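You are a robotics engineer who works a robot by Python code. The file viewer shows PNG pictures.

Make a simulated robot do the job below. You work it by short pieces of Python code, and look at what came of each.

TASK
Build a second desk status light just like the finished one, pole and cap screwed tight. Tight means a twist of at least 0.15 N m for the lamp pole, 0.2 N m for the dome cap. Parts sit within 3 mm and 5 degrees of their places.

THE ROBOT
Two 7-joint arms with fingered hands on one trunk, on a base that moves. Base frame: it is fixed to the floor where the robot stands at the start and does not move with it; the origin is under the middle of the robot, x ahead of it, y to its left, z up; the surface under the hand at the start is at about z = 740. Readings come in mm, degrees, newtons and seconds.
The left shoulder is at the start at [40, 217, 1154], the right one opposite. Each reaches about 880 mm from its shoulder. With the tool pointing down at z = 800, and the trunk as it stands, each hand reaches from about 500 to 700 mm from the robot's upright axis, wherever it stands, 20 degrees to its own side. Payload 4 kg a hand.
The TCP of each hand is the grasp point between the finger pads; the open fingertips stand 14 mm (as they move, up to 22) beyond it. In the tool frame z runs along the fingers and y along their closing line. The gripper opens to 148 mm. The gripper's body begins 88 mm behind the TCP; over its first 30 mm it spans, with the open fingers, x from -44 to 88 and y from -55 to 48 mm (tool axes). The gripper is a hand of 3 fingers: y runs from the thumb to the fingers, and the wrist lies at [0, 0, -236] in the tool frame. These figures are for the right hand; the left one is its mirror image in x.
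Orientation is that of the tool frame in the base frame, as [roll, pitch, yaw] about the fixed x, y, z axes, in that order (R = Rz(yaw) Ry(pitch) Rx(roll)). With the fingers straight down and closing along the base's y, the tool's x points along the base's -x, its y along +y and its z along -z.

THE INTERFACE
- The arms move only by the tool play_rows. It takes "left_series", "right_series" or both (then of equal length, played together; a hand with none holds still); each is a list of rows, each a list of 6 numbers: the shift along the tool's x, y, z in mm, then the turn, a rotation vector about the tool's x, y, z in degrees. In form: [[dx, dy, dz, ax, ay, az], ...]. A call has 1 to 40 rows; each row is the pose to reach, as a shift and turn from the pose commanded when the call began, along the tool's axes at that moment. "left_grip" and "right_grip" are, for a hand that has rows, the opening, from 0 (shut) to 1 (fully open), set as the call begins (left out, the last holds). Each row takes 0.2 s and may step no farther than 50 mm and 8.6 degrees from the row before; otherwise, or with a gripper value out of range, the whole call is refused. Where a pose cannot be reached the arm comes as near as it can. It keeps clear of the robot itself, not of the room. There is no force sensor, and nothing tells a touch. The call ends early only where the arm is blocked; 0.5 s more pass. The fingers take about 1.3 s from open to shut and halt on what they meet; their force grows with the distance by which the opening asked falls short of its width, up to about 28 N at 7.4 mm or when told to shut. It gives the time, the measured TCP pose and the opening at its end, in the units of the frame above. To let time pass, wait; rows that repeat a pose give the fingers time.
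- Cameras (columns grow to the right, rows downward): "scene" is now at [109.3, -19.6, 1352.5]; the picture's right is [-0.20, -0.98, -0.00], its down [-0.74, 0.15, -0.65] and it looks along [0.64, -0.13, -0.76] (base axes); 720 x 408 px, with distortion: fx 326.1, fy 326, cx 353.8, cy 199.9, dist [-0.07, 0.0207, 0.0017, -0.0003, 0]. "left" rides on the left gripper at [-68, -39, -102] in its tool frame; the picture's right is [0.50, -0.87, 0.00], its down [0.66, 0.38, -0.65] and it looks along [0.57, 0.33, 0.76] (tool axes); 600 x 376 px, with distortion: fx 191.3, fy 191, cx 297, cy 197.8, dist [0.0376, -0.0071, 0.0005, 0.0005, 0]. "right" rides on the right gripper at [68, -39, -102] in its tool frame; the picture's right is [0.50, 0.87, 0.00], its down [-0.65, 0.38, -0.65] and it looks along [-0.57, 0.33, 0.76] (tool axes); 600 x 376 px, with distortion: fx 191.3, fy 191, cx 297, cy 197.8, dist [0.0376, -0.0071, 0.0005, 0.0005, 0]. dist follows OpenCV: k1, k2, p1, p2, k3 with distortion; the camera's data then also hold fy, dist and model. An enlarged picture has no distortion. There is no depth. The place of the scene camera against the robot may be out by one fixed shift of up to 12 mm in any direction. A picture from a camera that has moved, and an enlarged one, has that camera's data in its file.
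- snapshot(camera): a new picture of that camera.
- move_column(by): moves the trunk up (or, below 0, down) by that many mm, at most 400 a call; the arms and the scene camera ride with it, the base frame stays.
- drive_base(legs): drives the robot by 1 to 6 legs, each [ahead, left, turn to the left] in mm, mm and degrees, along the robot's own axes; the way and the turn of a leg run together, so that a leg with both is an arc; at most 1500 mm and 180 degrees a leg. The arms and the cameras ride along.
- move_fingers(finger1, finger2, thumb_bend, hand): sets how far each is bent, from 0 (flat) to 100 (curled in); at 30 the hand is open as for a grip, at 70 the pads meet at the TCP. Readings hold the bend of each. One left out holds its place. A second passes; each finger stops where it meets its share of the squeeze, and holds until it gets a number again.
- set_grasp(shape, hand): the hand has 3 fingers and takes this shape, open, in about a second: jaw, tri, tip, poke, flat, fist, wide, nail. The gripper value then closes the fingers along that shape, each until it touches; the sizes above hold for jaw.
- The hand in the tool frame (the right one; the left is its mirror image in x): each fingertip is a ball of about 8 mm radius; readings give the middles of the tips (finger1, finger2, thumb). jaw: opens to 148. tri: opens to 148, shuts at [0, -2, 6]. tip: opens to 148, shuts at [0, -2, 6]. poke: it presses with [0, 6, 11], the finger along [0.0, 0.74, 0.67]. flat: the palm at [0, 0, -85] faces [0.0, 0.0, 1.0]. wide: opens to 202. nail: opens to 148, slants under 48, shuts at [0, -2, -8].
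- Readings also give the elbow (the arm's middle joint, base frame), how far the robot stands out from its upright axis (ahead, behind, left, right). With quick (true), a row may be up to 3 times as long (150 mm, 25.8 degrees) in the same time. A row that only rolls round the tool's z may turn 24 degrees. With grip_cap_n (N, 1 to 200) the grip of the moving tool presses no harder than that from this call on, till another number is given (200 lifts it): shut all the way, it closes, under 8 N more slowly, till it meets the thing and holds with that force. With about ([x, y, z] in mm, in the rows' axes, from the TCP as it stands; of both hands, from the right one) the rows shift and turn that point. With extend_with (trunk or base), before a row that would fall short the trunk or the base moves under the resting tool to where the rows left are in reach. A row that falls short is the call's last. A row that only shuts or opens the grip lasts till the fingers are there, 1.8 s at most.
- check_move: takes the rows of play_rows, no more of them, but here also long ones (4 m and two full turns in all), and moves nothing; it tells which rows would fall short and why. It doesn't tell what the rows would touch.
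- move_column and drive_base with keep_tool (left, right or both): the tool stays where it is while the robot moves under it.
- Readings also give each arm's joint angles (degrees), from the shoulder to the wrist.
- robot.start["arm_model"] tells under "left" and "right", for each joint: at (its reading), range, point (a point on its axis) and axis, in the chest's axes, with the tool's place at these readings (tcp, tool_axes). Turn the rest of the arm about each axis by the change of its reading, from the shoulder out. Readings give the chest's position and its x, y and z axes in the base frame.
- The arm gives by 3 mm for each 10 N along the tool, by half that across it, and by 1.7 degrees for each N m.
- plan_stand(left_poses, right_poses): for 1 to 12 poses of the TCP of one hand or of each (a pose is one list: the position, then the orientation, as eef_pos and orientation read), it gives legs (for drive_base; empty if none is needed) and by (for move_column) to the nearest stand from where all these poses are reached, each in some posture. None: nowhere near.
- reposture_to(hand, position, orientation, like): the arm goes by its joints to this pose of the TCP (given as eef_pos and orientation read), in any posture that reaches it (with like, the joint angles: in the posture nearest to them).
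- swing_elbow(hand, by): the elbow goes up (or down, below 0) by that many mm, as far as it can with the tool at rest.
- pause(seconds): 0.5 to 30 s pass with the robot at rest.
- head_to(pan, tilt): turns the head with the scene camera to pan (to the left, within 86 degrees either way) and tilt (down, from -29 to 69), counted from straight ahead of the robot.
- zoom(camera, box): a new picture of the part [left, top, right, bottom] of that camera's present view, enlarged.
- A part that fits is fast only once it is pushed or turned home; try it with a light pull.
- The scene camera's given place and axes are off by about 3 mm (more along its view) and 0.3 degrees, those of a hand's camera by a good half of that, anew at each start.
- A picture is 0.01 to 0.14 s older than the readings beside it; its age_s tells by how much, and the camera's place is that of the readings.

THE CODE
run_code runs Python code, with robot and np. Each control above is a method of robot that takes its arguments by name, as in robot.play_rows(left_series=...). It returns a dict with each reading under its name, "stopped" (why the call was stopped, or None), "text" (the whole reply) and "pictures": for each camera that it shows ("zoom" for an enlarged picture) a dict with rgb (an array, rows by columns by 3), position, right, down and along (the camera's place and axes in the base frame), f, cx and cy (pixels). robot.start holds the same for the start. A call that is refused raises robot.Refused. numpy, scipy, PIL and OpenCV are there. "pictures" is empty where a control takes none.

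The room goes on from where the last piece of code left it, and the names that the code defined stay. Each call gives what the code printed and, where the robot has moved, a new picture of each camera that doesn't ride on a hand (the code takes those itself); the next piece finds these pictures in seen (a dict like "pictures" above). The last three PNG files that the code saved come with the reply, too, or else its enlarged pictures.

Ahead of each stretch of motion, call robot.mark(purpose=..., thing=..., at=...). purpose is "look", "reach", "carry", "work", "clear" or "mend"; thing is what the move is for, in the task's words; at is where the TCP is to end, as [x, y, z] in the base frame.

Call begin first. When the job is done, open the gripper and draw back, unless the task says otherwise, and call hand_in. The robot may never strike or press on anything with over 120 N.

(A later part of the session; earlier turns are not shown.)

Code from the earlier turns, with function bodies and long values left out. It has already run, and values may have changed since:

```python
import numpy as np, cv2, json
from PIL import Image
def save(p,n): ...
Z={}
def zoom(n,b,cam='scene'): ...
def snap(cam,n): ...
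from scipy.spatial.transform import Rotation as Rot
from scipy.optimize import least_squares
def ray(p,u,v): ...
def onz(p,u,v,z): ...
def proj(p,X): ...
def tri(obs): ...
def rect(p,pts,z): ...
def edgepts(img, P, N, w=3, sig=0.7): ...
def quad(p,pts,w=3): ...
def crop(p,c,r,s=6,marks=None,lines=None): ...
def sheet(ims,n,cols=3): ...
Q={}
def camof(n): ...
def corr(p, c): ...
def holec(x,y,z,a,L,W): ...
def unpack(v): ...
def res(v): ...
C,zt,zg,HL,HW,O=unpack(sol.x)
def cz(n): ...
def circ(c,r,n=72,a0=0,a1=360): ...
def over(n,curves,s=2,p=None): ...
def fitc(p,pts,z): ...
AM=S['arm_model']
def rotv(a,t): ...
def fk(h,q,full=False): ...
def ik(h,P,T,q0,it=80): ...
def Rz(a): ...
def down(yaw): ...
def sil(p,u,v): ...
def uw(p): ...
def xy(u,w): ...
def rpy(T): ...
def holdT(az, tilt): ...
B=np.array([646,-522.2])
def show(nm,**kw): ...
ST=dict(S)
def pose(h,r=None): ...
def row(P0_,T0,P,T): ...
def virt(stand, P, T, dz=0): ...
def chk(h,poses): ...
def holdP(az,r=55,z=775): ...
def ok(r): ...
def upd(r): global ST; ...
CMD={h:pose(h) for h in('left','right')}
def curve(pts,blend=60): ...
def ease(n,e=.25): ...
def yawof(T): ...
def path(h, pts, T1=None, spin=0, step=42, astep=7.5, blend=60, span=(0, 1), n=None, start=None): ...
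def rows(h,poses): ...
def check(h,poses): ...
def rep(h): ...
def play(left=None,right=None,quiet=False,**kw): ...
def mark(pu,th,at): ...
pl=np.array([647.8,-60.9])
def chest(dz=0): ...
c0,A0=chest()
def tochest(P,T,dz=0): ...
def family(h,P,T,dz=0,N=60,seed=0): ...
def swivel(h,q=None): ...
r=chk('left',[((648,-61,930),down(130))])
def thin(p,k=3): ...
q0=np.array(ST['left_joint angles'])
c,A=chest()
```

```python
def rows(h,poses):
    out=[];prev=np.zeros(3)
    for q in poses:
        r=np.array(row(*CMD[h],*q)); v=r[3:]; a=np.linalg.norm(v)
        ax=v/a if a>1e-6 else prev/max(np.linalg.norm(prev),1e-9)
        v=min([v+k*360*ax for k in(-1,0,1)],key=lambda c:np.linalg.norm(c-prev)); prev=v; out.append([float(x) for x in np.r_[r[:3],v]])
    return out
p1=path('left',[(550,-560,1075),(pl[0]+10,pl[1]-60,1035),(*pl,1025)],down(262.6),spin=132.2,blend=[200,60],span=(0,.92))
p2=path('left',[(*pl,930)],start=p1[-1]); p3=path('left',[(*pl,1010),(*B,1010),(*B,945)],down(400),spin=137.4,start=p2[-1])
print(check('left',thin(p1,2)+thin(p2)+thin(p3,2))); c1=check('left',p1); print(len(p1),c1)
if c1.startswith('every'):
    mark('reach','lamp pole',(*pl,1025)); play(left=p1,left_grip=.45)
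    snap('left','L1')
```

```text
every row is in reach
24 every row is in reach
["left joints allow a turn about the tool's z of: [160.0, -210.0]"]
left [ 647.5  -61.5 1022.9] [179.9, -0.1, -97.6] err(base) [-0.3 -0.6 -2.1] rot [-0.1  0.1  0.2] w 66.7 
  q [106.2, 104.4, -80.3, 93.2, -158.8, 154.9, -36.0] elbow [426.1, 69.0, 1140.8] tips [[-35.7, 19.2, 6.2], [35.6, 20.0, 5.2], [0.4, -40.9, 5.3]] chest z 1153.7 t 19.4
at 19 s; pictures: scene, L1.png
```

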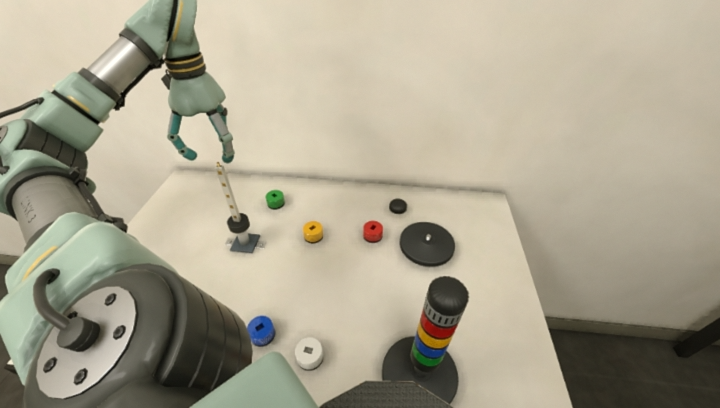

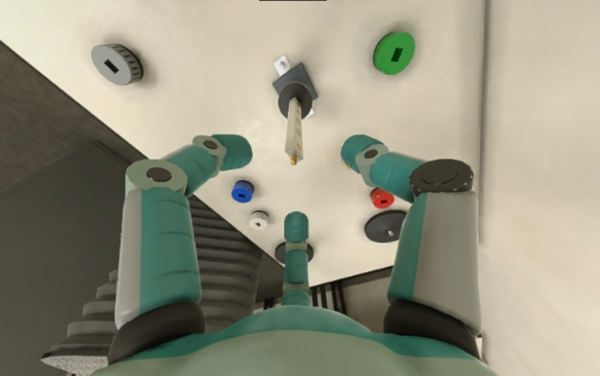

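```python
Z['S3']=seen['scene']
zoom('L1p',[215,85,375,175],'left');zoom('L1g',[345,22,445,85],'left');zoom('L1y',[68,35,168,98],'left');zoom('L1b',[200,172,300,235],'left');zoom('L1r',[335,182,435,245],'left')
zoom('S3p',[165,130,285,198]);zoom('S3q',[215,185,335,253]);zoom('S3b',[355,195,475,263]);zoom('S3f',[230,308,350,376])
sheet([Image.fromarray(Z[n]['rgb']) for n in['L1p','L1g','L1y','L1b']],'s1',2)
sheet([Image.fromarray(Z[n]['rgb']) for n in['S3p','S3q','S3b','S3f']],'s2',2); save(Z['L1r'],'s3.png')
```

```text
at 19 s; pictures: s1.png, s2.png, s3.png
```

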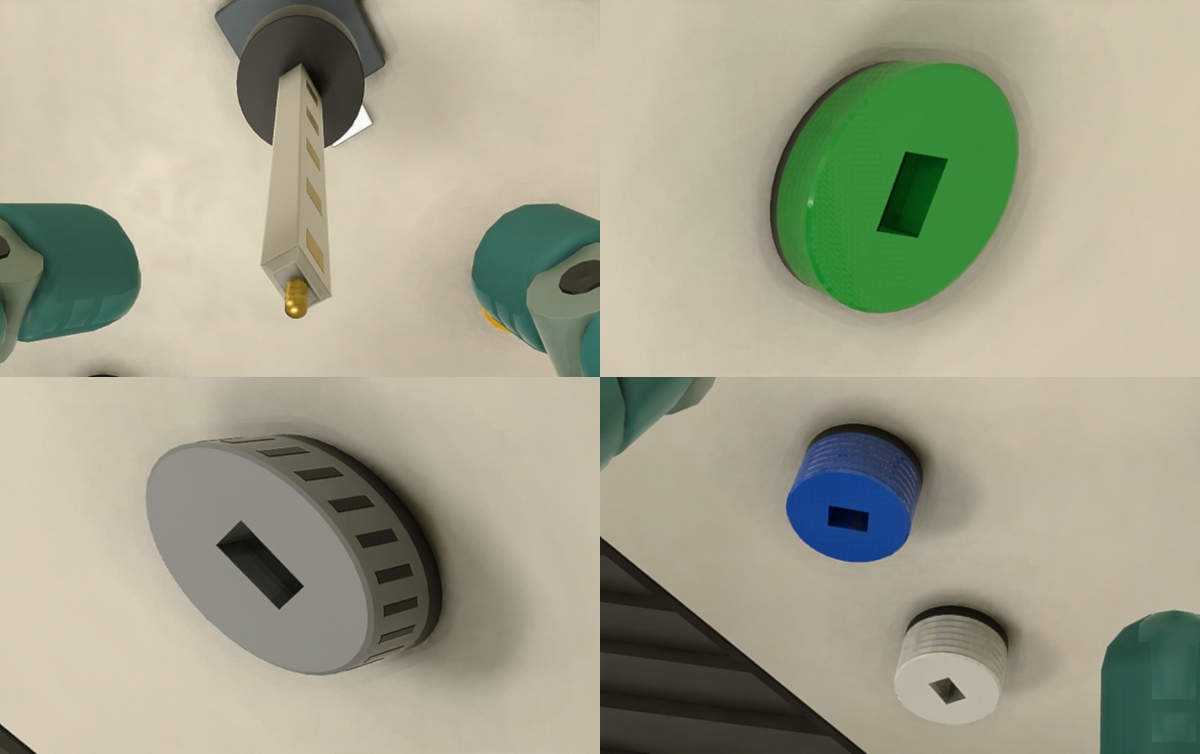

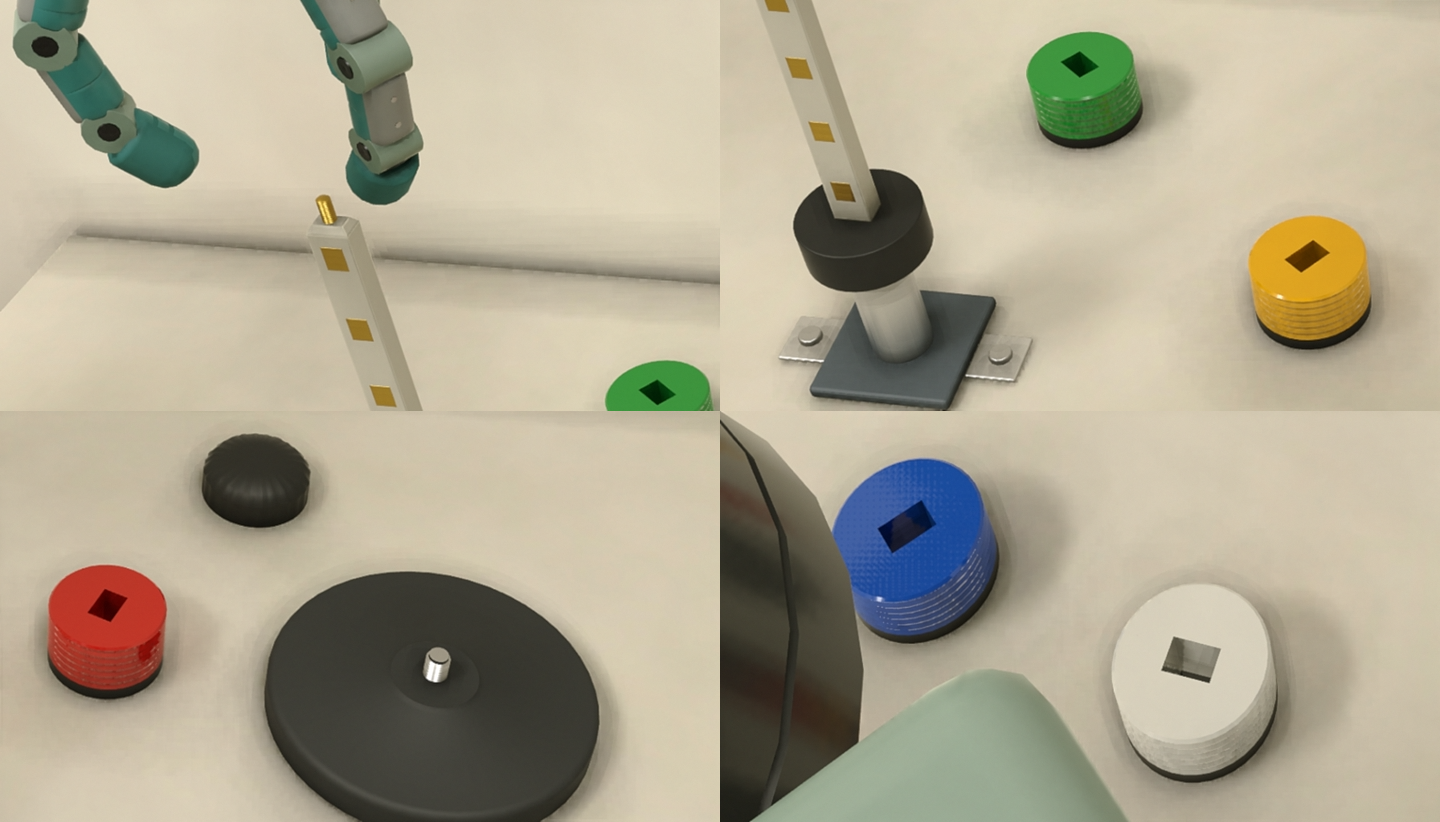

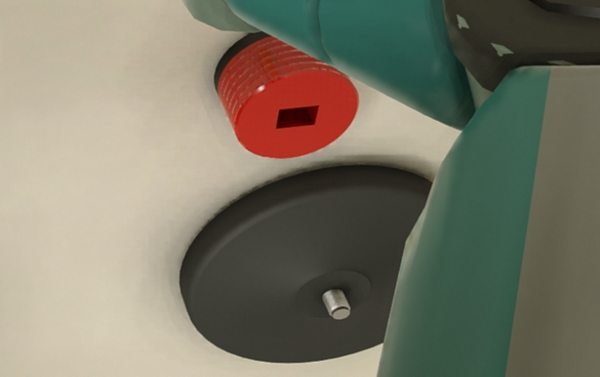

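```python
Q['green','L1g']=quad(Z['L1g'],[(305,151),(348,158),(319,238),(277,231)])
Q['grey','L1y']=quad(Z['L1y'],[(241,143),(304,210),(279,233),(216,168)])
Q['blue','L1b']=quad(Z['L1b'],[(229,128),(269,135),(267,154),(228,147)])
Q['white','L1b']=quad(Z['L1b'],[(328,306),(350,300),(366,321),(344,328)])
Q['red','L1r']=quad(Z['L1r'],[(280,109),(319,105),(315,124),(276,128)])
Q['green','S3q']=quad(Z['S3q'],[(359,51),(379,64),(360,78),(340,64)])
Q['yellow','S3q']=quad(Z['S3q'],[(564,259),(595,240),(610,254),(579,273)])
Q['red','S3b']=quad(Z['S3b'],[(105,178),(128,184),(111,211),(88,204)])
Q['blue','S3f']=quad(Z['S3f'],[(158,118),(203,90),(216,114),(171,142)])
Q['white','S3f']=quad(Z['S3f'],[(452,225),(501,237),(492,272),(441,259)])
Q['red','base1']=quad(Z['base1'],[(207,299),(232,286),(245,305),(220,319)])
Q['white','fw1']=quad(Z['fw1'],[(480,91),(502,103),(472,142),(450,130)])
PT={('stud','base'):(456.6,221.7),('stud','Rb'):(207,183),('stud','base1'):(466.5,94.5),('stud','S3b'):(439,245),('stud','L1r'):(341,313),
    ('tip','pole3'):(295.8,47.5),('tip','Rp'):(358,346),('tip','S3p'):(323,201),('tip','L1p'):(296,308)}
sheet([crop(Z[k[1]],q,20,8,marks=[q]) for k,q in PT.items()],'s1',5)
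def station(n): return {'base1':'S1','fw1':'S1','fin1':'S1'}.get(n, n[:2] if n[1].isdigit() else camof(n)+'0')
HEAD={'S0':-.2,'S1':-.2}
def mkcam(p,n,C,D):
    k=camof(n); st=station(n); q=corr(p,C[k])
    if k=='S': q['position']=q['position']+Rz(HEAD.get(st,-49.8))@C['Ss']
    if st in D:
        d=D[st]; R=Rot.from_rotvec(np.radians(d[3:])).as_matrix(); q['position']=q['position']+d[:3]
        for a in('right','down','along'): q[a]=R@q[a]
    if st in('S0','S1','L0','R0'):
        g=C['G']; R=Rz(g[2]); q['position']=R@q['position']+[g[0],g[1],0]
        for a in('right','down','along'): q[a]=R@q[a]
    return q
def bundle(PTS0):
    sts=sorted({station(k[1]) for k in list(Q)+list(PT)}); pn=list(PTS0); on=sorted({k[0] for k in Q})
    def un(v):
        C=dict(S=v[:6],L=v[6:12],R=v[12:18],Ss=v[18:21],G=v[21:24]); i=28
        O={n:v[i+3*j:i+3*j+3] for j,n in enumerate(on)}; i+=3*len(on)
        X={n:v[i+3*j:i+3*j+3] for j,n in enumerate(pn)}; i+=3*len(pn)
        D={n:v[i+6*j:i+6*j+6] for j,n in enumerate(sts)}; return C,v[24:28],O,X,D
    def res(v):
        C,(zt,zg,L,W),O,X,D=un(v); r=[C['S'][:3]/2.5,C['S'][3:]/.3,C['L'][:3]/1.5,C['L'][3:]/.17,C['R'][:3]/1.5,C['R'][3:]/.17,C['Ss']/6,C['G']/[1,1,.1]]
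        for d in D.values(): r.append(d/np.array([.3,.3,.3,.05,.05,.05]))
        cams={im:mkcam(Z[im],im,C,D) for im in {k[1] for k in list(Q)+list(PT)}}
        for (n,im),q in Q.items():
            o=O[n]; uv=proj(cams[im],holec(o[0],o[1],zg if n=='grey' else zt,o[2],L,W)); m=uv.mean(0); uv=uv-m; qq=q-q.mean(0)
            idx=np.argmin(((uv[:,None]-qq[None])**2).sum(-1),1); r.append((uv-qq[idx]).ravel()/.3); r.append((m-q.mean(0))/.4)
        for (n,im),uv in PT.items(): r.append((proj(cams[im],X[n])[0]-uv)/.8)
        return np.concatenate(r)
    v0=np.r_[np.zeros(24),769,769,16,11,np.array([O[n] for n in on]).ravel(),np.array([PTS0[n] for n in pn]).ravel(),np.zeros(6*len(sts))]
    sol=least_squares(res,v0,loss='soft_l1',f_scale=2); sd=np.sqrt(np.diag(np.linalg.inv(sol.jac.T@sol.jac)))
    print('cost',sol.cost,len(sol.fun)); return un(sol.x),un(sd)
(C,dims,O,XP,D),SD=bundle(dict(stud=(646,-522,771),tip=(648,-61,987)))
def cz(n): return mkcam(Z[n],n,C,D)
print(C,dims,O,XP,D,sep='\n');print('SD',SD[0],SD[1],SD[2],SD[3],sep='\n')
```

```text
cost 46.12661033552412 328
{'S': array([ 2.66,  0.78, -1.11,  0.19, -0.07,  0.27]), 'L': array([ 0.88,  1.08, -0.48,  0.05, -0.08,  0.18]), 'R': array([-0.14, -0.81,  1.03, -0.12,  0.13,  0.12]), 'Ss': array([ 3.17, -2.49,  3.82]), 'G': array([-1.12, -0.32,  0.  ])}
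[771.13 770.94  15.86  10.84]
{'blue': array([ 406.52, -156.15,  128.82]), 'green': array([ 793.99, -114.01,   44.87]), 'grey': array([448.34, 133.84,  80.59]), 'red': array([ 671.  , -385.83,  150.4 ]), 'white': array([ 363.05, -255.45,   76.2 ]), 'yellow': array([ 669.84, -233.77,  136.12])}
{'stud': array([ 639.54, -519.9 ,  774.37]), 'tip': array([644.98, -62.63, 989.02])}
{'L0': array([-0.07,  0.02,  0.15,  0.02,  0.02,  0.01]), 'L1': array([ 0.04,  0.03, -0.1 ,  0.02, -0.03, -0.03]), 'R0': array([ 0.  , -0.  , -0.05,  0.02, -0.  , -0.  ]), 'S0': array([-0.07, -0.07, -0.07, -0.02,  0.02, -0.02]), 'S1': array([ 0.04,  0.03,  0.05, -0.01, -0.03,  0.01]), 'S3': array([ 0.05, -0.  ,  0.02,  0.  ,  0.  ,  0.01])}
SD
{'S': array([0.62, 1.71, 1.79, 0.05, 0.07, 0.07]), 'L': array([0.76, 1.05, 1.04, 0.07, 0.08, 0.08]), 'R': array([1.12, 1.19, 1.11, 0.11, 0.1 , 0.09]), 'Ss': array([0.64, 0.64, 2.62]), 'G': array([0.83, 0.79, 0.05])}
[1.44 1.44 0.04 0.03]
{'blue': array([0.63, 0.6 , 0.18]), 'green': array([0.96, 0.84, 0.21]), 'grey': array([0.77, 0.83, 0.18]), 'red': array([0.89, 0.82, 0.22]), 'white': array([0.64, 0.62, 0.16]), 'yellow': array([0.83, 0.73, 0.31])}
{'stud': array([1.01, 0.98, 1.5 ]), 'tip': array([0.75, 0.74, 1.27])}
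at 19 s; pictures: s1.png
```

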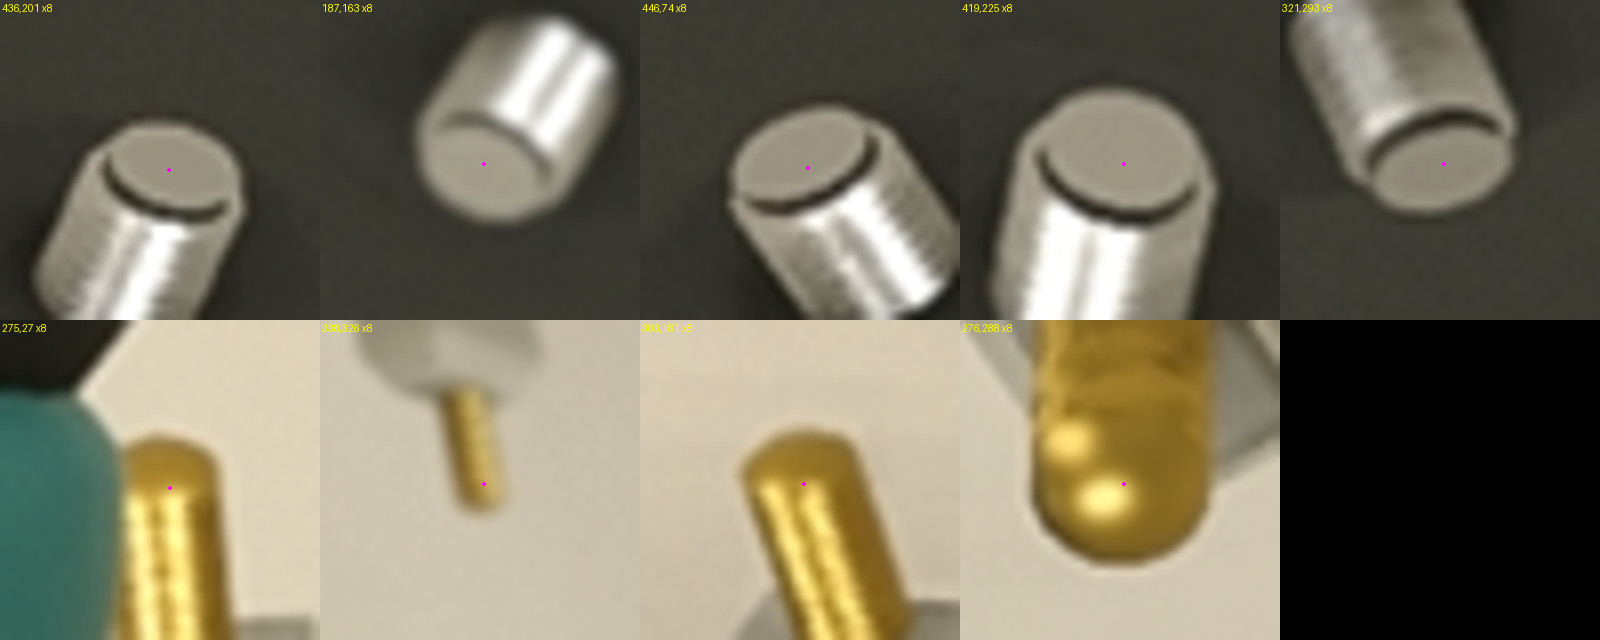

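```python
sheet([crop(Z['L1p'],(296,280),50,7),crop(Z['S3p'],(332,225),50,7),crop(Z['S3q'],(135,200),50,7),crop(Z['L1p'],(298,85),50,7)],'s1',2)
```

```text
at 19 s; pictures: s1.png
```

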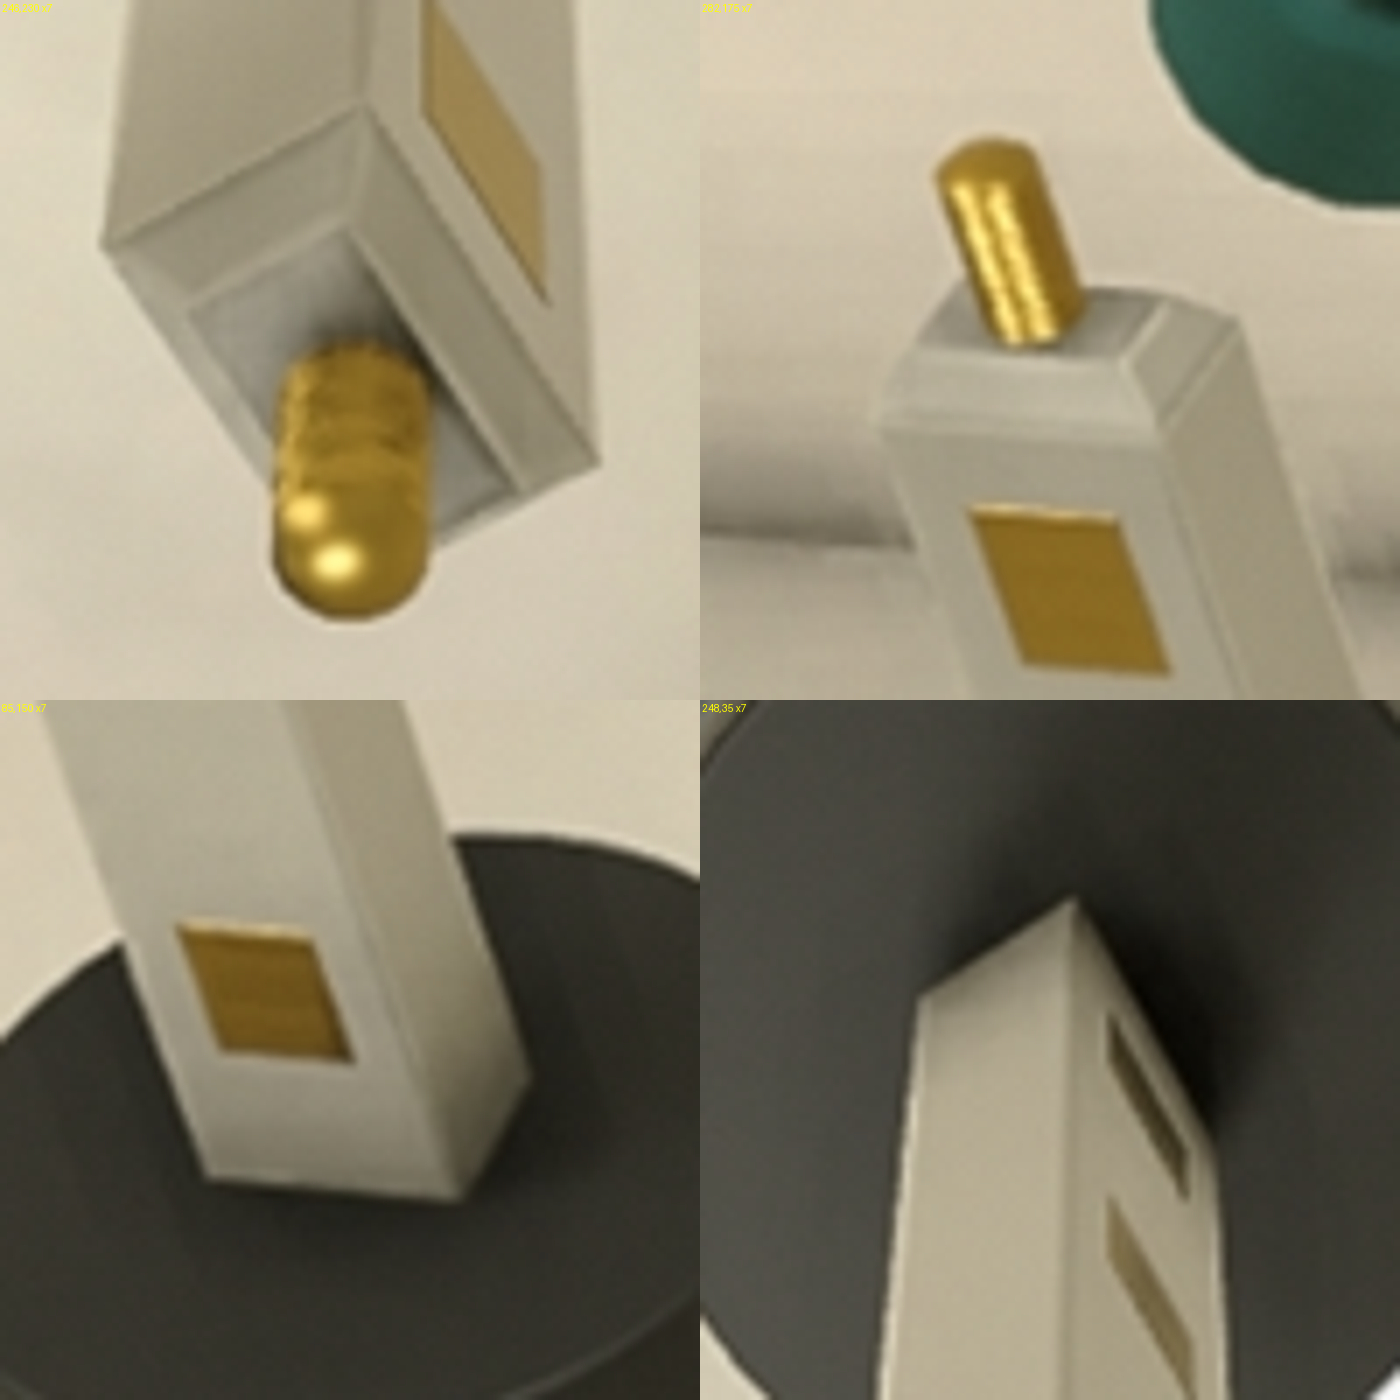

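```python
def cp_(x0,y0,s,ox=0,oy=0): return lambda u,v:(x0+(u-ox)/s-.5,y0+(v-oy)/s-.5)
a=cp_(246,230,7);b=cp_(282,175,7,700,0);c_=cp_(85,150,7,0,700);d_=cp_(248,35,7,700,700)
# corner codes: s along long axis (+ = towards +y), t across (+ = far side), level
obs=[('L1p',a(103,247),1,-1,'sh'),('L1p',a(365,105),1,1,'sh'),('L1p',a(600,464),-1,1,'sh'),
     ('S3p',b(877,420),1,-1,'sh'),('S3p',b(1163,436),-1,-1,'sh'),('S3p',b(1240,319),-1,1,'sh'),
     ('S3q',c_(207,1178),1,-1,'ft'),('S3q',c_(462,1201),-1,-1,'ft'),('S3q',c_(530,1078),-1,1,'ft'),
     ('L1p',d_(918,997),1,-1,'ft'),('L1p',d_(1075,896),1,1,'ft'),
     ('L1p',a(185,310),1,-1,'top'),('L1p',a(345,228),1,1,'top'),('L1p',a(522,497),-1,1,'top'),('S3p',b(917,347),1,-1,'top'),('S3p',b(1122,358),-1,-1,'top'),('S3p',b(1163,297),-1,1,'top')]
def rs(v):
    x,y,an,L,W,zf,zs,zt,ch,x2,y2=v; d=np.array([np.cos(np.radians(an)),np.sin(np.radians(an)),0]); n=np.array([d[1],-d[0],0]); r=[]
    for im,uv,s,t,lv in obs:
        k=ch if lv=='top' else 0; X=np.array([x2,y2,zf] if lv=='ft' else [x,y,zs if lv=='sh' else zt])+s*(L/2-k)*d+t*(W/2-k)*n
        r.append(proj(cz(im),X)[0]-uv)
    return np.concatenate(r)
s=least_squares(rs,[645,-62,83,15,10,823,975,978,2,645,-62]); print(s.x,np.abs(s.fun).max())
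print('tube foot', onz(cz('S3q'),180,360,747), 'plate',tri([(cz('S3q'),90,335),(cz('pole2'),246,250),(cz('Rp'),335,102)]))
pl=np.array([645,-62.6])
over('S3q',[circ((*pl,823),25),circ((*pl,803),25),circ((*pl,747),12)]).save('s1.png')
```

```text
[645.24 -62.44  83.37  15.02   9.75 823.53 977.49 980.52   2.03 645.32 -62.33] 0.8933045864165479
tube foot [633.17 -64.81 747.  ] plate (array([649.  , -21.69, 743.35]), [0.87, 1.48, 2.31])
at 19 s; pictures: s1.png
```

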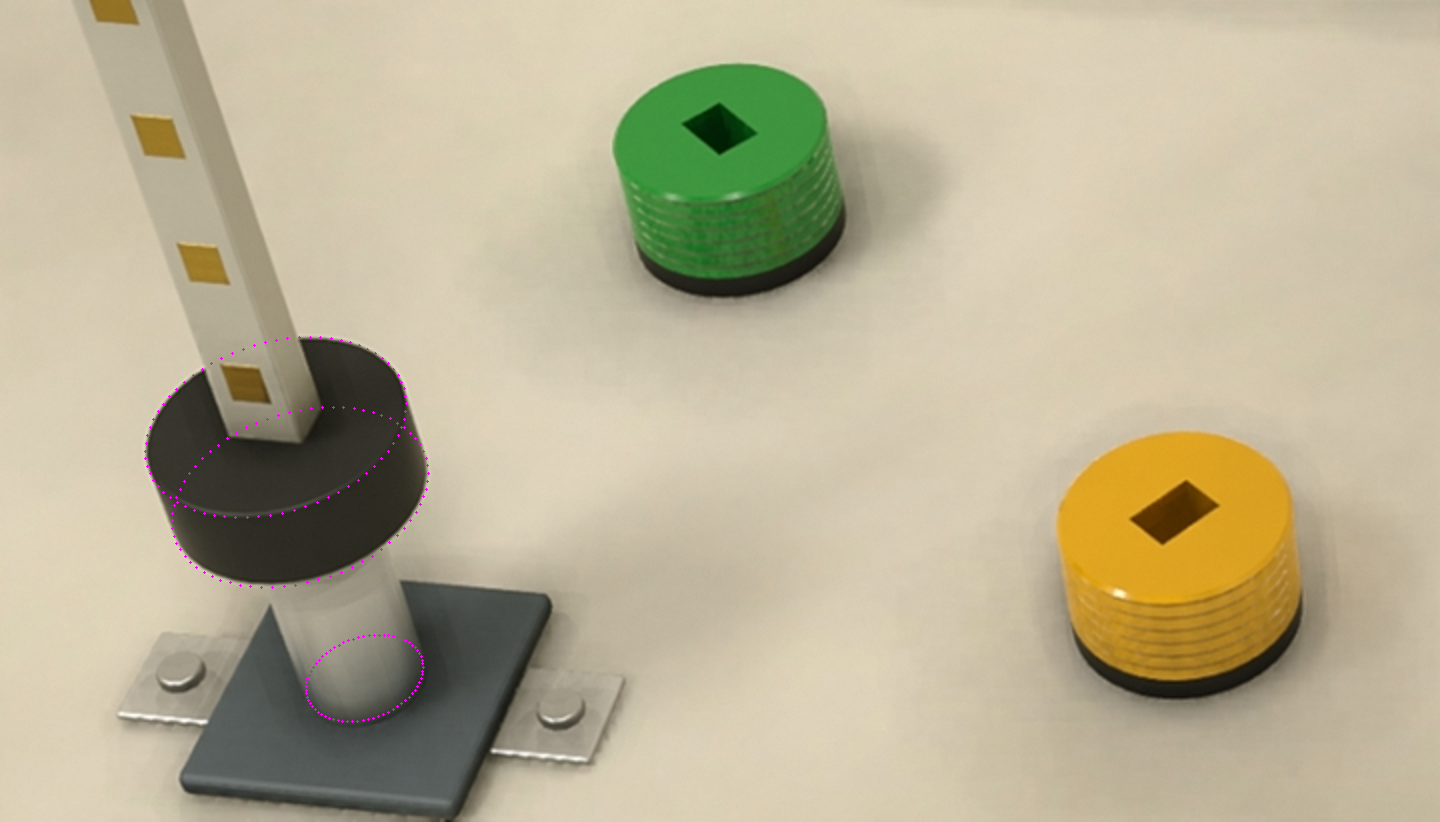

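```python
g=np.array([644.2,-62.2,936])
mark('reach','lamp pole',g)
play(left=path('left',[(644.5,-62.2,1000),g],down(263.4),step=30,span=(0,.5)),left_grip=.3)
play(left=[CMD['left']],left_grip=0)
snap('left','L2'); zoom('L2p',[215,130,375,260],'left'); zoom('S4q',[195,150,315,260])
```

```text
["left joints allow a turn about the tool's z of: [170.0, -200.0]"]
left [643.  -63.3 934.3] [179.9, -0.2, -97.0] err(base) [-1.2 -1.1 -1.7] rot [-0.1  0.2  0.4] w 42.6 
  q [107.1, 109.0, -96.4, 97.7, -137.8, 124.9, -12.4] elbow [409.8, 85.1, 1123.3] tips [[-24.9, 15.5, 5.5], [26.1, 14.7, 5.9], [-0.4, -29.8, 5.9]] chest z 1152.7 t 20.8
["left joints allow a turn about the tool's z of: [170.0, -200.0]"]
left [643.6 -64.  934.6] [179.9, -0.1, -96.5] err(base) [-0.6 -1.8 -1.4] rot [-0.1  0.1 -0.1] w 8.6 
  q [107.3, 109.0, -96.7, 97.8, -137.8, 124.8, -11.8] elbow [410.4, 86.5, 1123.7] tips [[-6.6, 6.7, 4.2], [5.7, 4.2, 3.5], [-0.3, -12.7, 4.8]] chest z 1152.7 t 22.9
at 23 s; pictures: scene, L2.png, L2p.png, S4q.png
```

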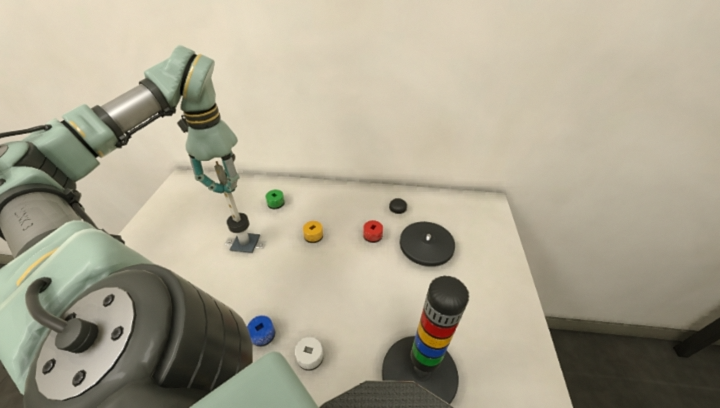

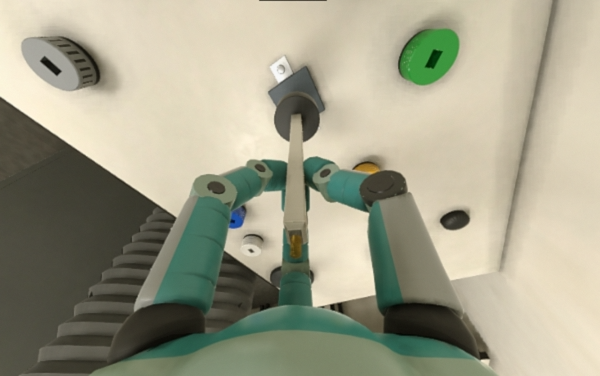

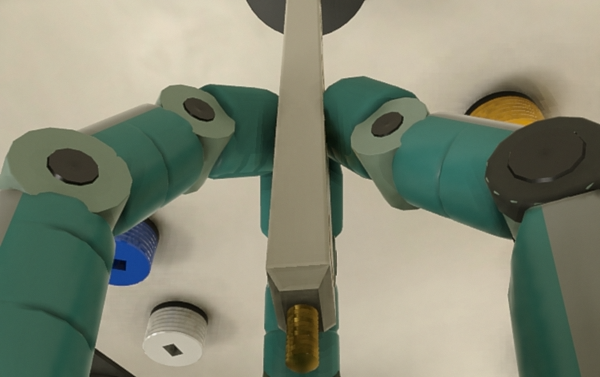

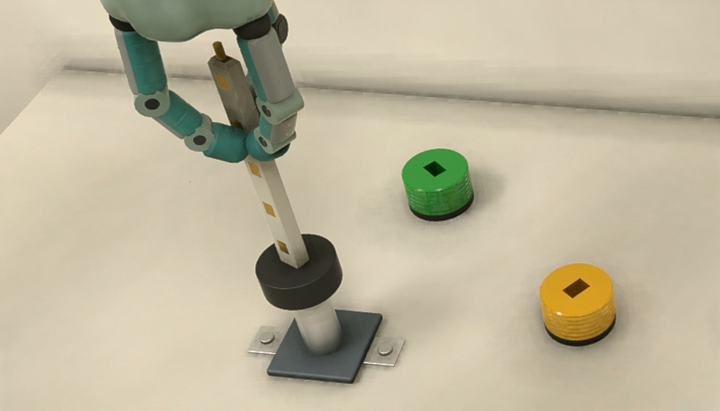

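```python
zoom('L2t',[246,205,346,268],'left'); zoom('L2f',[246,88,346,151],'left'); zoom('L2m',[246,140,346,203],'left'); zoom('S4t',[170,145,290,213]); zoom('S4f',[180,195,300,263]); zoom('Rx',[0,0,600,376],'right')
sheet([Image.fromarray(Z[n]['rgb']) for n in['L2t','L2f','L2m','Rx']],'s1',2)
sheet([Image.fromarray(Z[n]['rgb']) for n in['S4t','S4f']],'s2',2); print(ST['left_bend'])
```

```text
[70.0, 71.0, 67.0]
at 23 s; pictures: Rx.png, s1.png, s2.png
```

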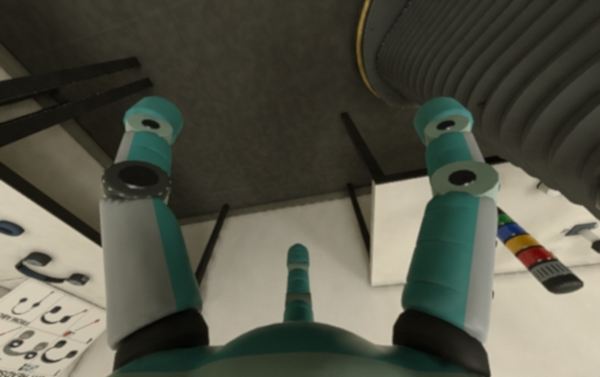

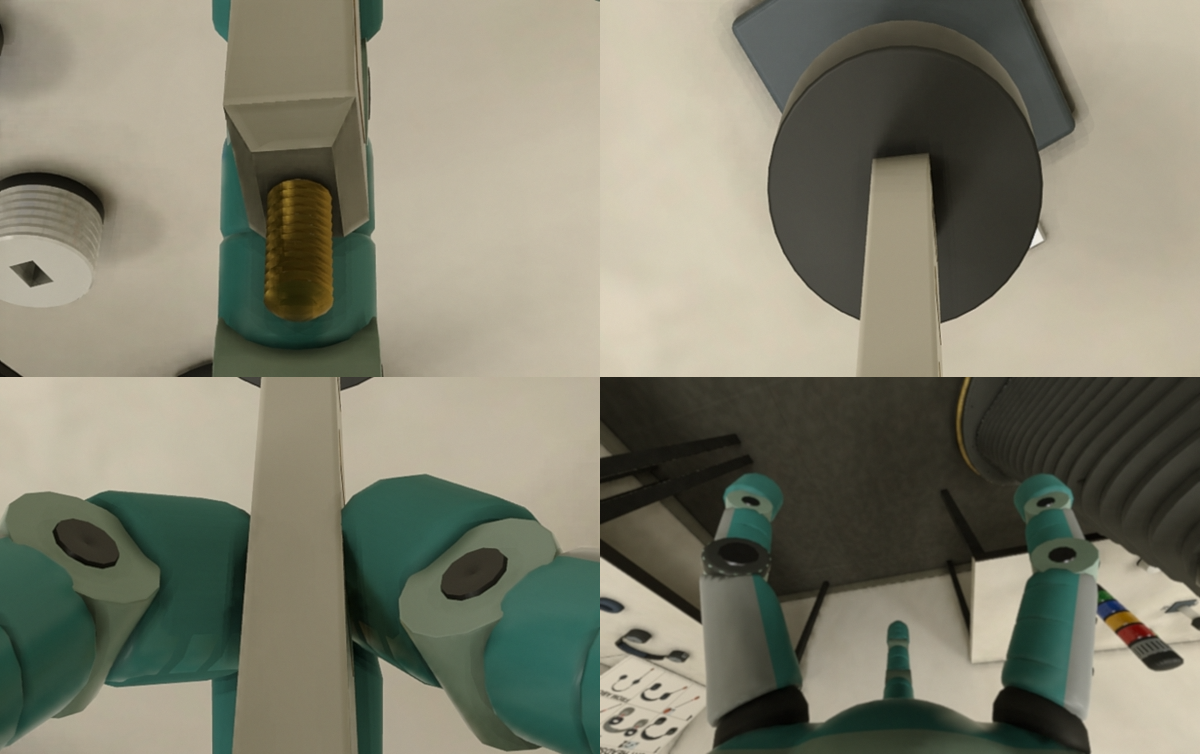

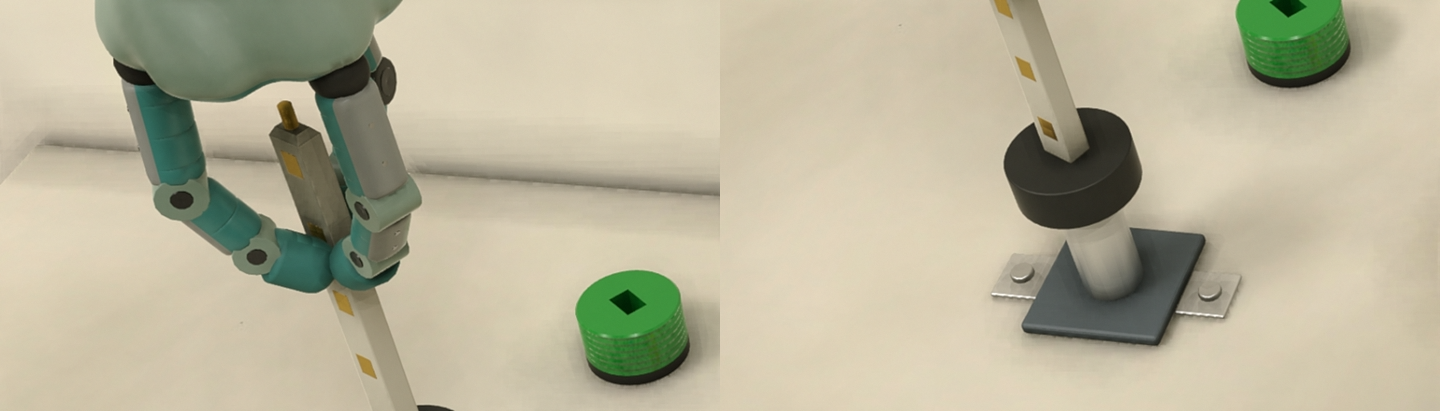

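```python
def poleT(v): return np.array(v[:3]),Rot.from_euler('xy',v[3:5],degrees=True).as_matrix()@Rz(v[5])
LV=dict(sh=(0,7.5,4.9),top=(3,5.5,2.9),ft=(-154,7.5,4.9))
def polept(v,s,t,lv):
    o,R=poleT(v); z,a,b=LV[lv]; return o+R@np.array([s*a,-t*b,z])
def circres(p,uvs,c,nrm,r):
    out=[]
    for uv in uvs:
        d=ray(p,*uv); t=(c-p['position'])@nrm/(d@nrm); X=p['position']+t*d; out.append((np.linalg.norm(X-c)-r)*p['f']/t*abs(d@nrm)**.5)
    return np.array(out)
def circ3(c,R,r,a): a=np.radians(a); return c+np.outer(r*np.cos(a),R[:,0])+np.outer(r*np.sin(a),R[:,1])
def circedges(p,c,R,r,angs,w=4,thr=4):
    angs=np.array(angs,float); P=proj(p,circ3(c,R,r,angs)); P2=proj(p,circ3(c,R,r,angs+.5)); T=P2-P; N=np.c_[-T[:,1],T[:,0]]; N/=np.linalg.norm(N,axis=1)[:,None]
    H,W=p['rgb'].shape[:2]; m=(P[:,0]>w+1)&(P[:,0]<W-w-2)&(P[:,1]>w+1)&(P[:,1]<H-w-2)
    E,st=edgepts(p['rgb'],P[m],N[m],w); return E[st>thr]
def fitpole(v0,obs,circs=(),pr=None):
    def rs(v):
        o,R=poleT(v); r=[proj(cz(im),polept(v,s,t,lv))[0]-uv for im,uv,s,t,lv in obs]
        for im,E,z,rad in circs: r.append(circres(cz(im),E,o+R[:,2]*z,R[:,2],rad)*.7)
        if pr is not None: r.append(pr(v))
        return np.concatenate(r)
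    s=least_squares(rs,v0,loss='soft_l1'); print('fit',s.x,'rms',np.sqrt(np.mean(s.fun**2)).round(2),'max',np.abs(s.fun).max().round(1)); return s.x
def intool(h,o,R):
    p,T=pose(h); return T.T@(o-p),T.T@R
obs=[('L2t',(224,106),1,-1,'sh'),('L2t',(356,96),1,1,'sh'),('L2t',(369,222),-1,1,'sh'),('L2t',(253,150),1,-1,'top'),('L2t',(334,147),1,1,'top'),('L2t',(343,235),-1,1,'top'),
     ('L2f',(272,158),1,-1,'ft'),('L2f',(330,154),1,1,'ft'),('S4f',(323,146),1,-1,'ft'),('S4f',(350,163),-1,-1,'ft'),('S4f',(367,147),-1,1,'ft')]
v=fitpole([645,-62,977.5,0,0,55],obs)
o,R=poleT(v); ot,Rt=intool('left',o,R); print('shoulder in tool',ot,'axis',Rt[:,2],'long',Rt[:,0]); print('at tips',ot+Rt[:,2]*(-(4-ot[2])),'bottom world',o-R[:,2]*230.5)
```

```text
fit [645.7  -59.16 978.83  -0.79   0.32  58.97] rms 1.37 max 2.6
shoulder in tool [ -4.97  -1.46 -44.24] axis [-0.01 -0.   -1.  ] long [-0.91 -0.42  0.01]
at tips [-4.36 -1.35  4.  ] bottom world [644.39 -62.33 748.35]
at 23 s; pictures: none, as the robot has not moved
```

```python
g=CMD['left'][0]+[0,0,88]
mark('carry','lamp pole',g)
play(left=path('left',[g],step=16))
zoom('L3t',[246,205,346,268],'left'); zoom('L3f',[246,88,346,151],'left'); zoom('S5f',[160,150,300,260])
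sheet([Image.fromarray(Z[n]['rgb']) for n in['L3t','L3f']],'s1',2)
```

```text
["left joints allow a turn about the tool's z of: [160.0, -210.0]"]
left [ 644.9  -63.6 1023.3] [179.9, -0.1, -96.4] err(base) [ 0.7 -1.4 -0.7] rot [-0.1  0.1 -0.2] w 9.2 
  q [83.9, 106.5, -66.5, 94.2, -138.5, 137.0, -20.0] elbow [417.4, 75.9, 1175.1] tips [[-7.9, 5.4, 5.0], [5.3, 2.5, 2.8], [0.1, -11.3, 5.1]] chest z 1154.8 t 24.9
at 25 s; pictures: scene, L3f.png, S5f.png, s1.png
```

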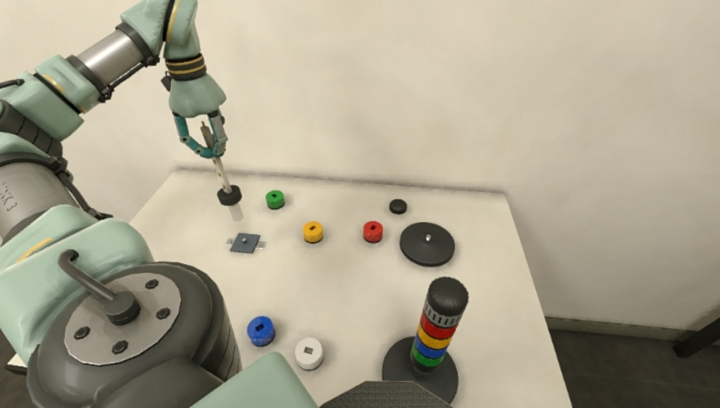

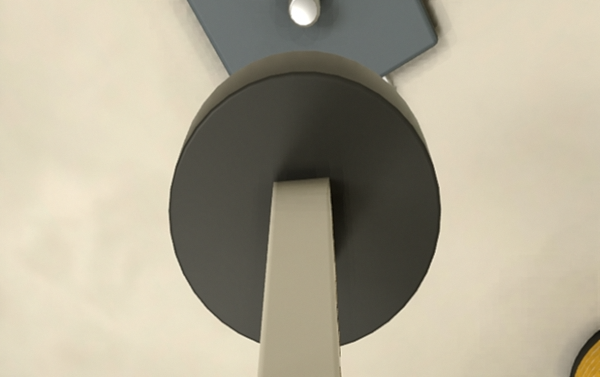

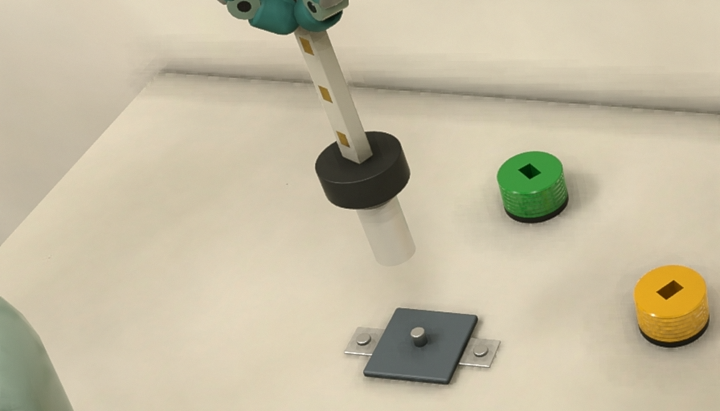

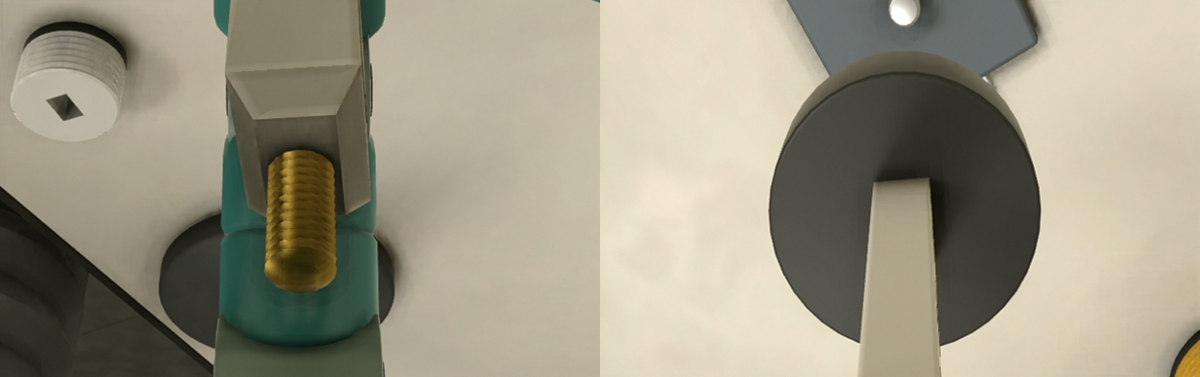

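```python
obs=[('L3t',(226,71),1,-1,'sh'),('L3t',(360,64),1,1,'sh'),('L3t',(370,200),-1,1,'sh'),('L3t',(254,119),1,-1,'top'),('L3t',(336,115),1,1,'top'),('L3t',(346,214),-1,1,'top'),
     ('L3f',(274,182),1,-1,'ft'),('L3f',(330,177),1,1,'ft'),('S5f',(343,157),1,-1,'ft'),('S5f',(359,165),-1,-1,'ft'),('S5f',(371,155),-1,1,'ft')]
v=fitpole([645,-62,1066,0,0,58],obs)
o,R=poleT(v); E=circedges(cz('L3f'),o-154*R[:,2],R,25,np.r_[-150:150:8],w=8)
v=fitpole(v,obs,[('L3f',E,-154,25)])
o,R=poleT(v); ot,Rt=intool('left',o,R); print('shoulder in tool',ot,'axis',Rt[:,2]*57.3,'long',Rt[:,0]); print('at tips',ot+Rt[:,2]*(-(4-ot[2])),'bottom world',o-R[:,2]*230.5)
sheet([over('S5f',[circ3(o-R[:,2]*z,R,r,np.arange(0,360,10)) for z,r in[(154,25),(174,25),(230.5,12)]]),over('L3f',[circ3(o-R[:,2]*z,R,r,np.arange(0,360,5)) for z,r in[(154,25),(174,25)]])],'s1',1)
B=XP['stud'][:2].copy(); F=np.array([329.5,-458.5])
def segd(a,b,F):
    t=np.linspace(0,1,30)[:,None]; P=a+t*(b-a); dz=np.maximum(0,P[:,2]-1020); return np.min(np.hypot(np.linalg.norm(P[:,:2]-F,axis=1),dz))
np.set_printoptions(precision=0)
for az,tilt,dz in [(20,55,0),(20,55,-80),(25,62,-80)]:
    print(az,tilt,dz); last=-999
    for sw,q,el,wr in family('right',holdP(az),holdT(az,tilt),dz,N=70):
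        if q[5]>0 and sw-last>8: print('  ',round(sw),q,el,wr,'clear',round(segd(el,wr,F))); last=sw
np.set_printoptions(precision=2)
```

```text
fit [ 650.19  -55.54 1068.29   -3.03    2.     58.05] rms 1.0 max 2.3
fit [ 649.92  -55.93 1067.87   -2.83    1.93   58.  ] rms 1.04 max 3.9
shoulder in tool [ -8.1   -4.06 -44.59] axis [ -2.93  -1.5  -57.21] long [-0.9  -0.43  0.06]
at tips [-5.62 -2.79  3.92] bottom world [642.18 -67.31 837.78]
20 55 0
   -166 [  41.  -21.  -40.   51. -152.   54.  -51.] [ 129. -572.  919.] [ 406. -605.  910.] clear 136
   -157 [  43.  -19.  -48.   51. -146.   50.  -46.] [ 128. -587.  924.] [ 406. -605.  910.] clear 141
   -147 [  47.  -16.  -57.   51. -140.   45.  -39.] [ 128. -605.  932.] [ 406. -605.  910.] clear 146
   -138 [  49.  -15.  -64.   51. -134.   42.  -34.] [ 129. -618.  941.] [ 406. -605.  910.] clear 150
   -123 [  55.  -13.  -77.   51. -124.   34.  -25.] [ 134. -639.  961.] [ 406. -605.  910.] clear 155
   -110 [  60.  -12.  -87.   51. -116.   27.  -18.] [ 140. -651.  981.] [ 406. -605.  910.] clear 157
   -74 [  73.  -15. -118.   51.  -87.    7.   -5.] [ 166. -659. 1042.] [ 406. -605.  910.] clear 159
   -63 [  77.  -17. -127.   51.  -43.    2.  -37.] [ 175. -653. 1059.] [ 406. -605.  910.] clear 159
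20 55 -80
   -166 [  43.  -21.  -38.   63. -162.   68.  -45.] [ 135. -580.  849.] [ 407. -605.  910.] clear 139
   -154 [  47.  -17.  -48.   63. -154.   63.  -37.] [ 132. -608.  859.] [ 406. -605.  910.] clear 147
   -145 [  51.  -14.  -55.   63. -148.   58.  -31.] [ 131. -627.  870.] [ 406. -605.  910.] clear 152
   -124 [  60.  -10.  -72.   63. -136.   46.  -16.] [ 133. -665.  905.] [ 406. -605.  910.] clear 159
   -109 [  66.   -9.  -85.   63. -127.   37.   -6.] [ 139. -683.  936.] [ 406. -605.  910.] clear 162
   -95 [  73.   -9.  -96.   63. -120.   29.    3.] [ 147. -691.  967.] [ 406. -605.  910.] clear 163
   -67 [  85.  -12. -118.   63. -113.   11.   28.] [ 168. -685. 1031.] [ 406. -605.  910.] clear 163
   -53 [  90.  -16. -129.   63. -152.    3.   84.] [ 180. -671. 1060.] [ 406. -605.  910.] clear 162
25 62 -80
   -172 [  42.  -21.  -32.   60. -151.   64.  -60.] [ 130. -578.  843.] [ 401. -631.  886.] clear 156
   -153 [  47.  -15.  -48.   60. -137.   54.  -49.] [ 124. -619.  855.] [ 401. -631.  886.] clear 169
   -134 [  54.  -10.  -64.   60. -124.   43.  -38.] [ 123. -655.  880.] [ 401. -631.  886.] clear 178
   -122 [  59.   -8.  -73.   60. -116.   36.  -32.] [ 125. -672.  899.] [ 401. -631.  886.] clear 181
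   -87 [  74.   -8. -103.   60.  -84.   13.  -23.] [ 143. -698.  971.] [ 401. -631.  886.] clear 185
   -78 [  78.   -9. -111.   60.  -65.    8.  -32.] [ 151. -697.  991.] [ 401. -631.  886.] clear 185
   -67 [  82.  -11. -119.   60.    8.    4.  -95.] [ 160. -692. 1013.] [ 401. -631.  886.] clear 185
   -51 [  88.  -15. -133.   60.   76.   13. -153.] [ 175. -676. 1044.] [ 401. -631.  886.] clear 183
at 25 s; pictures: s1.png
```

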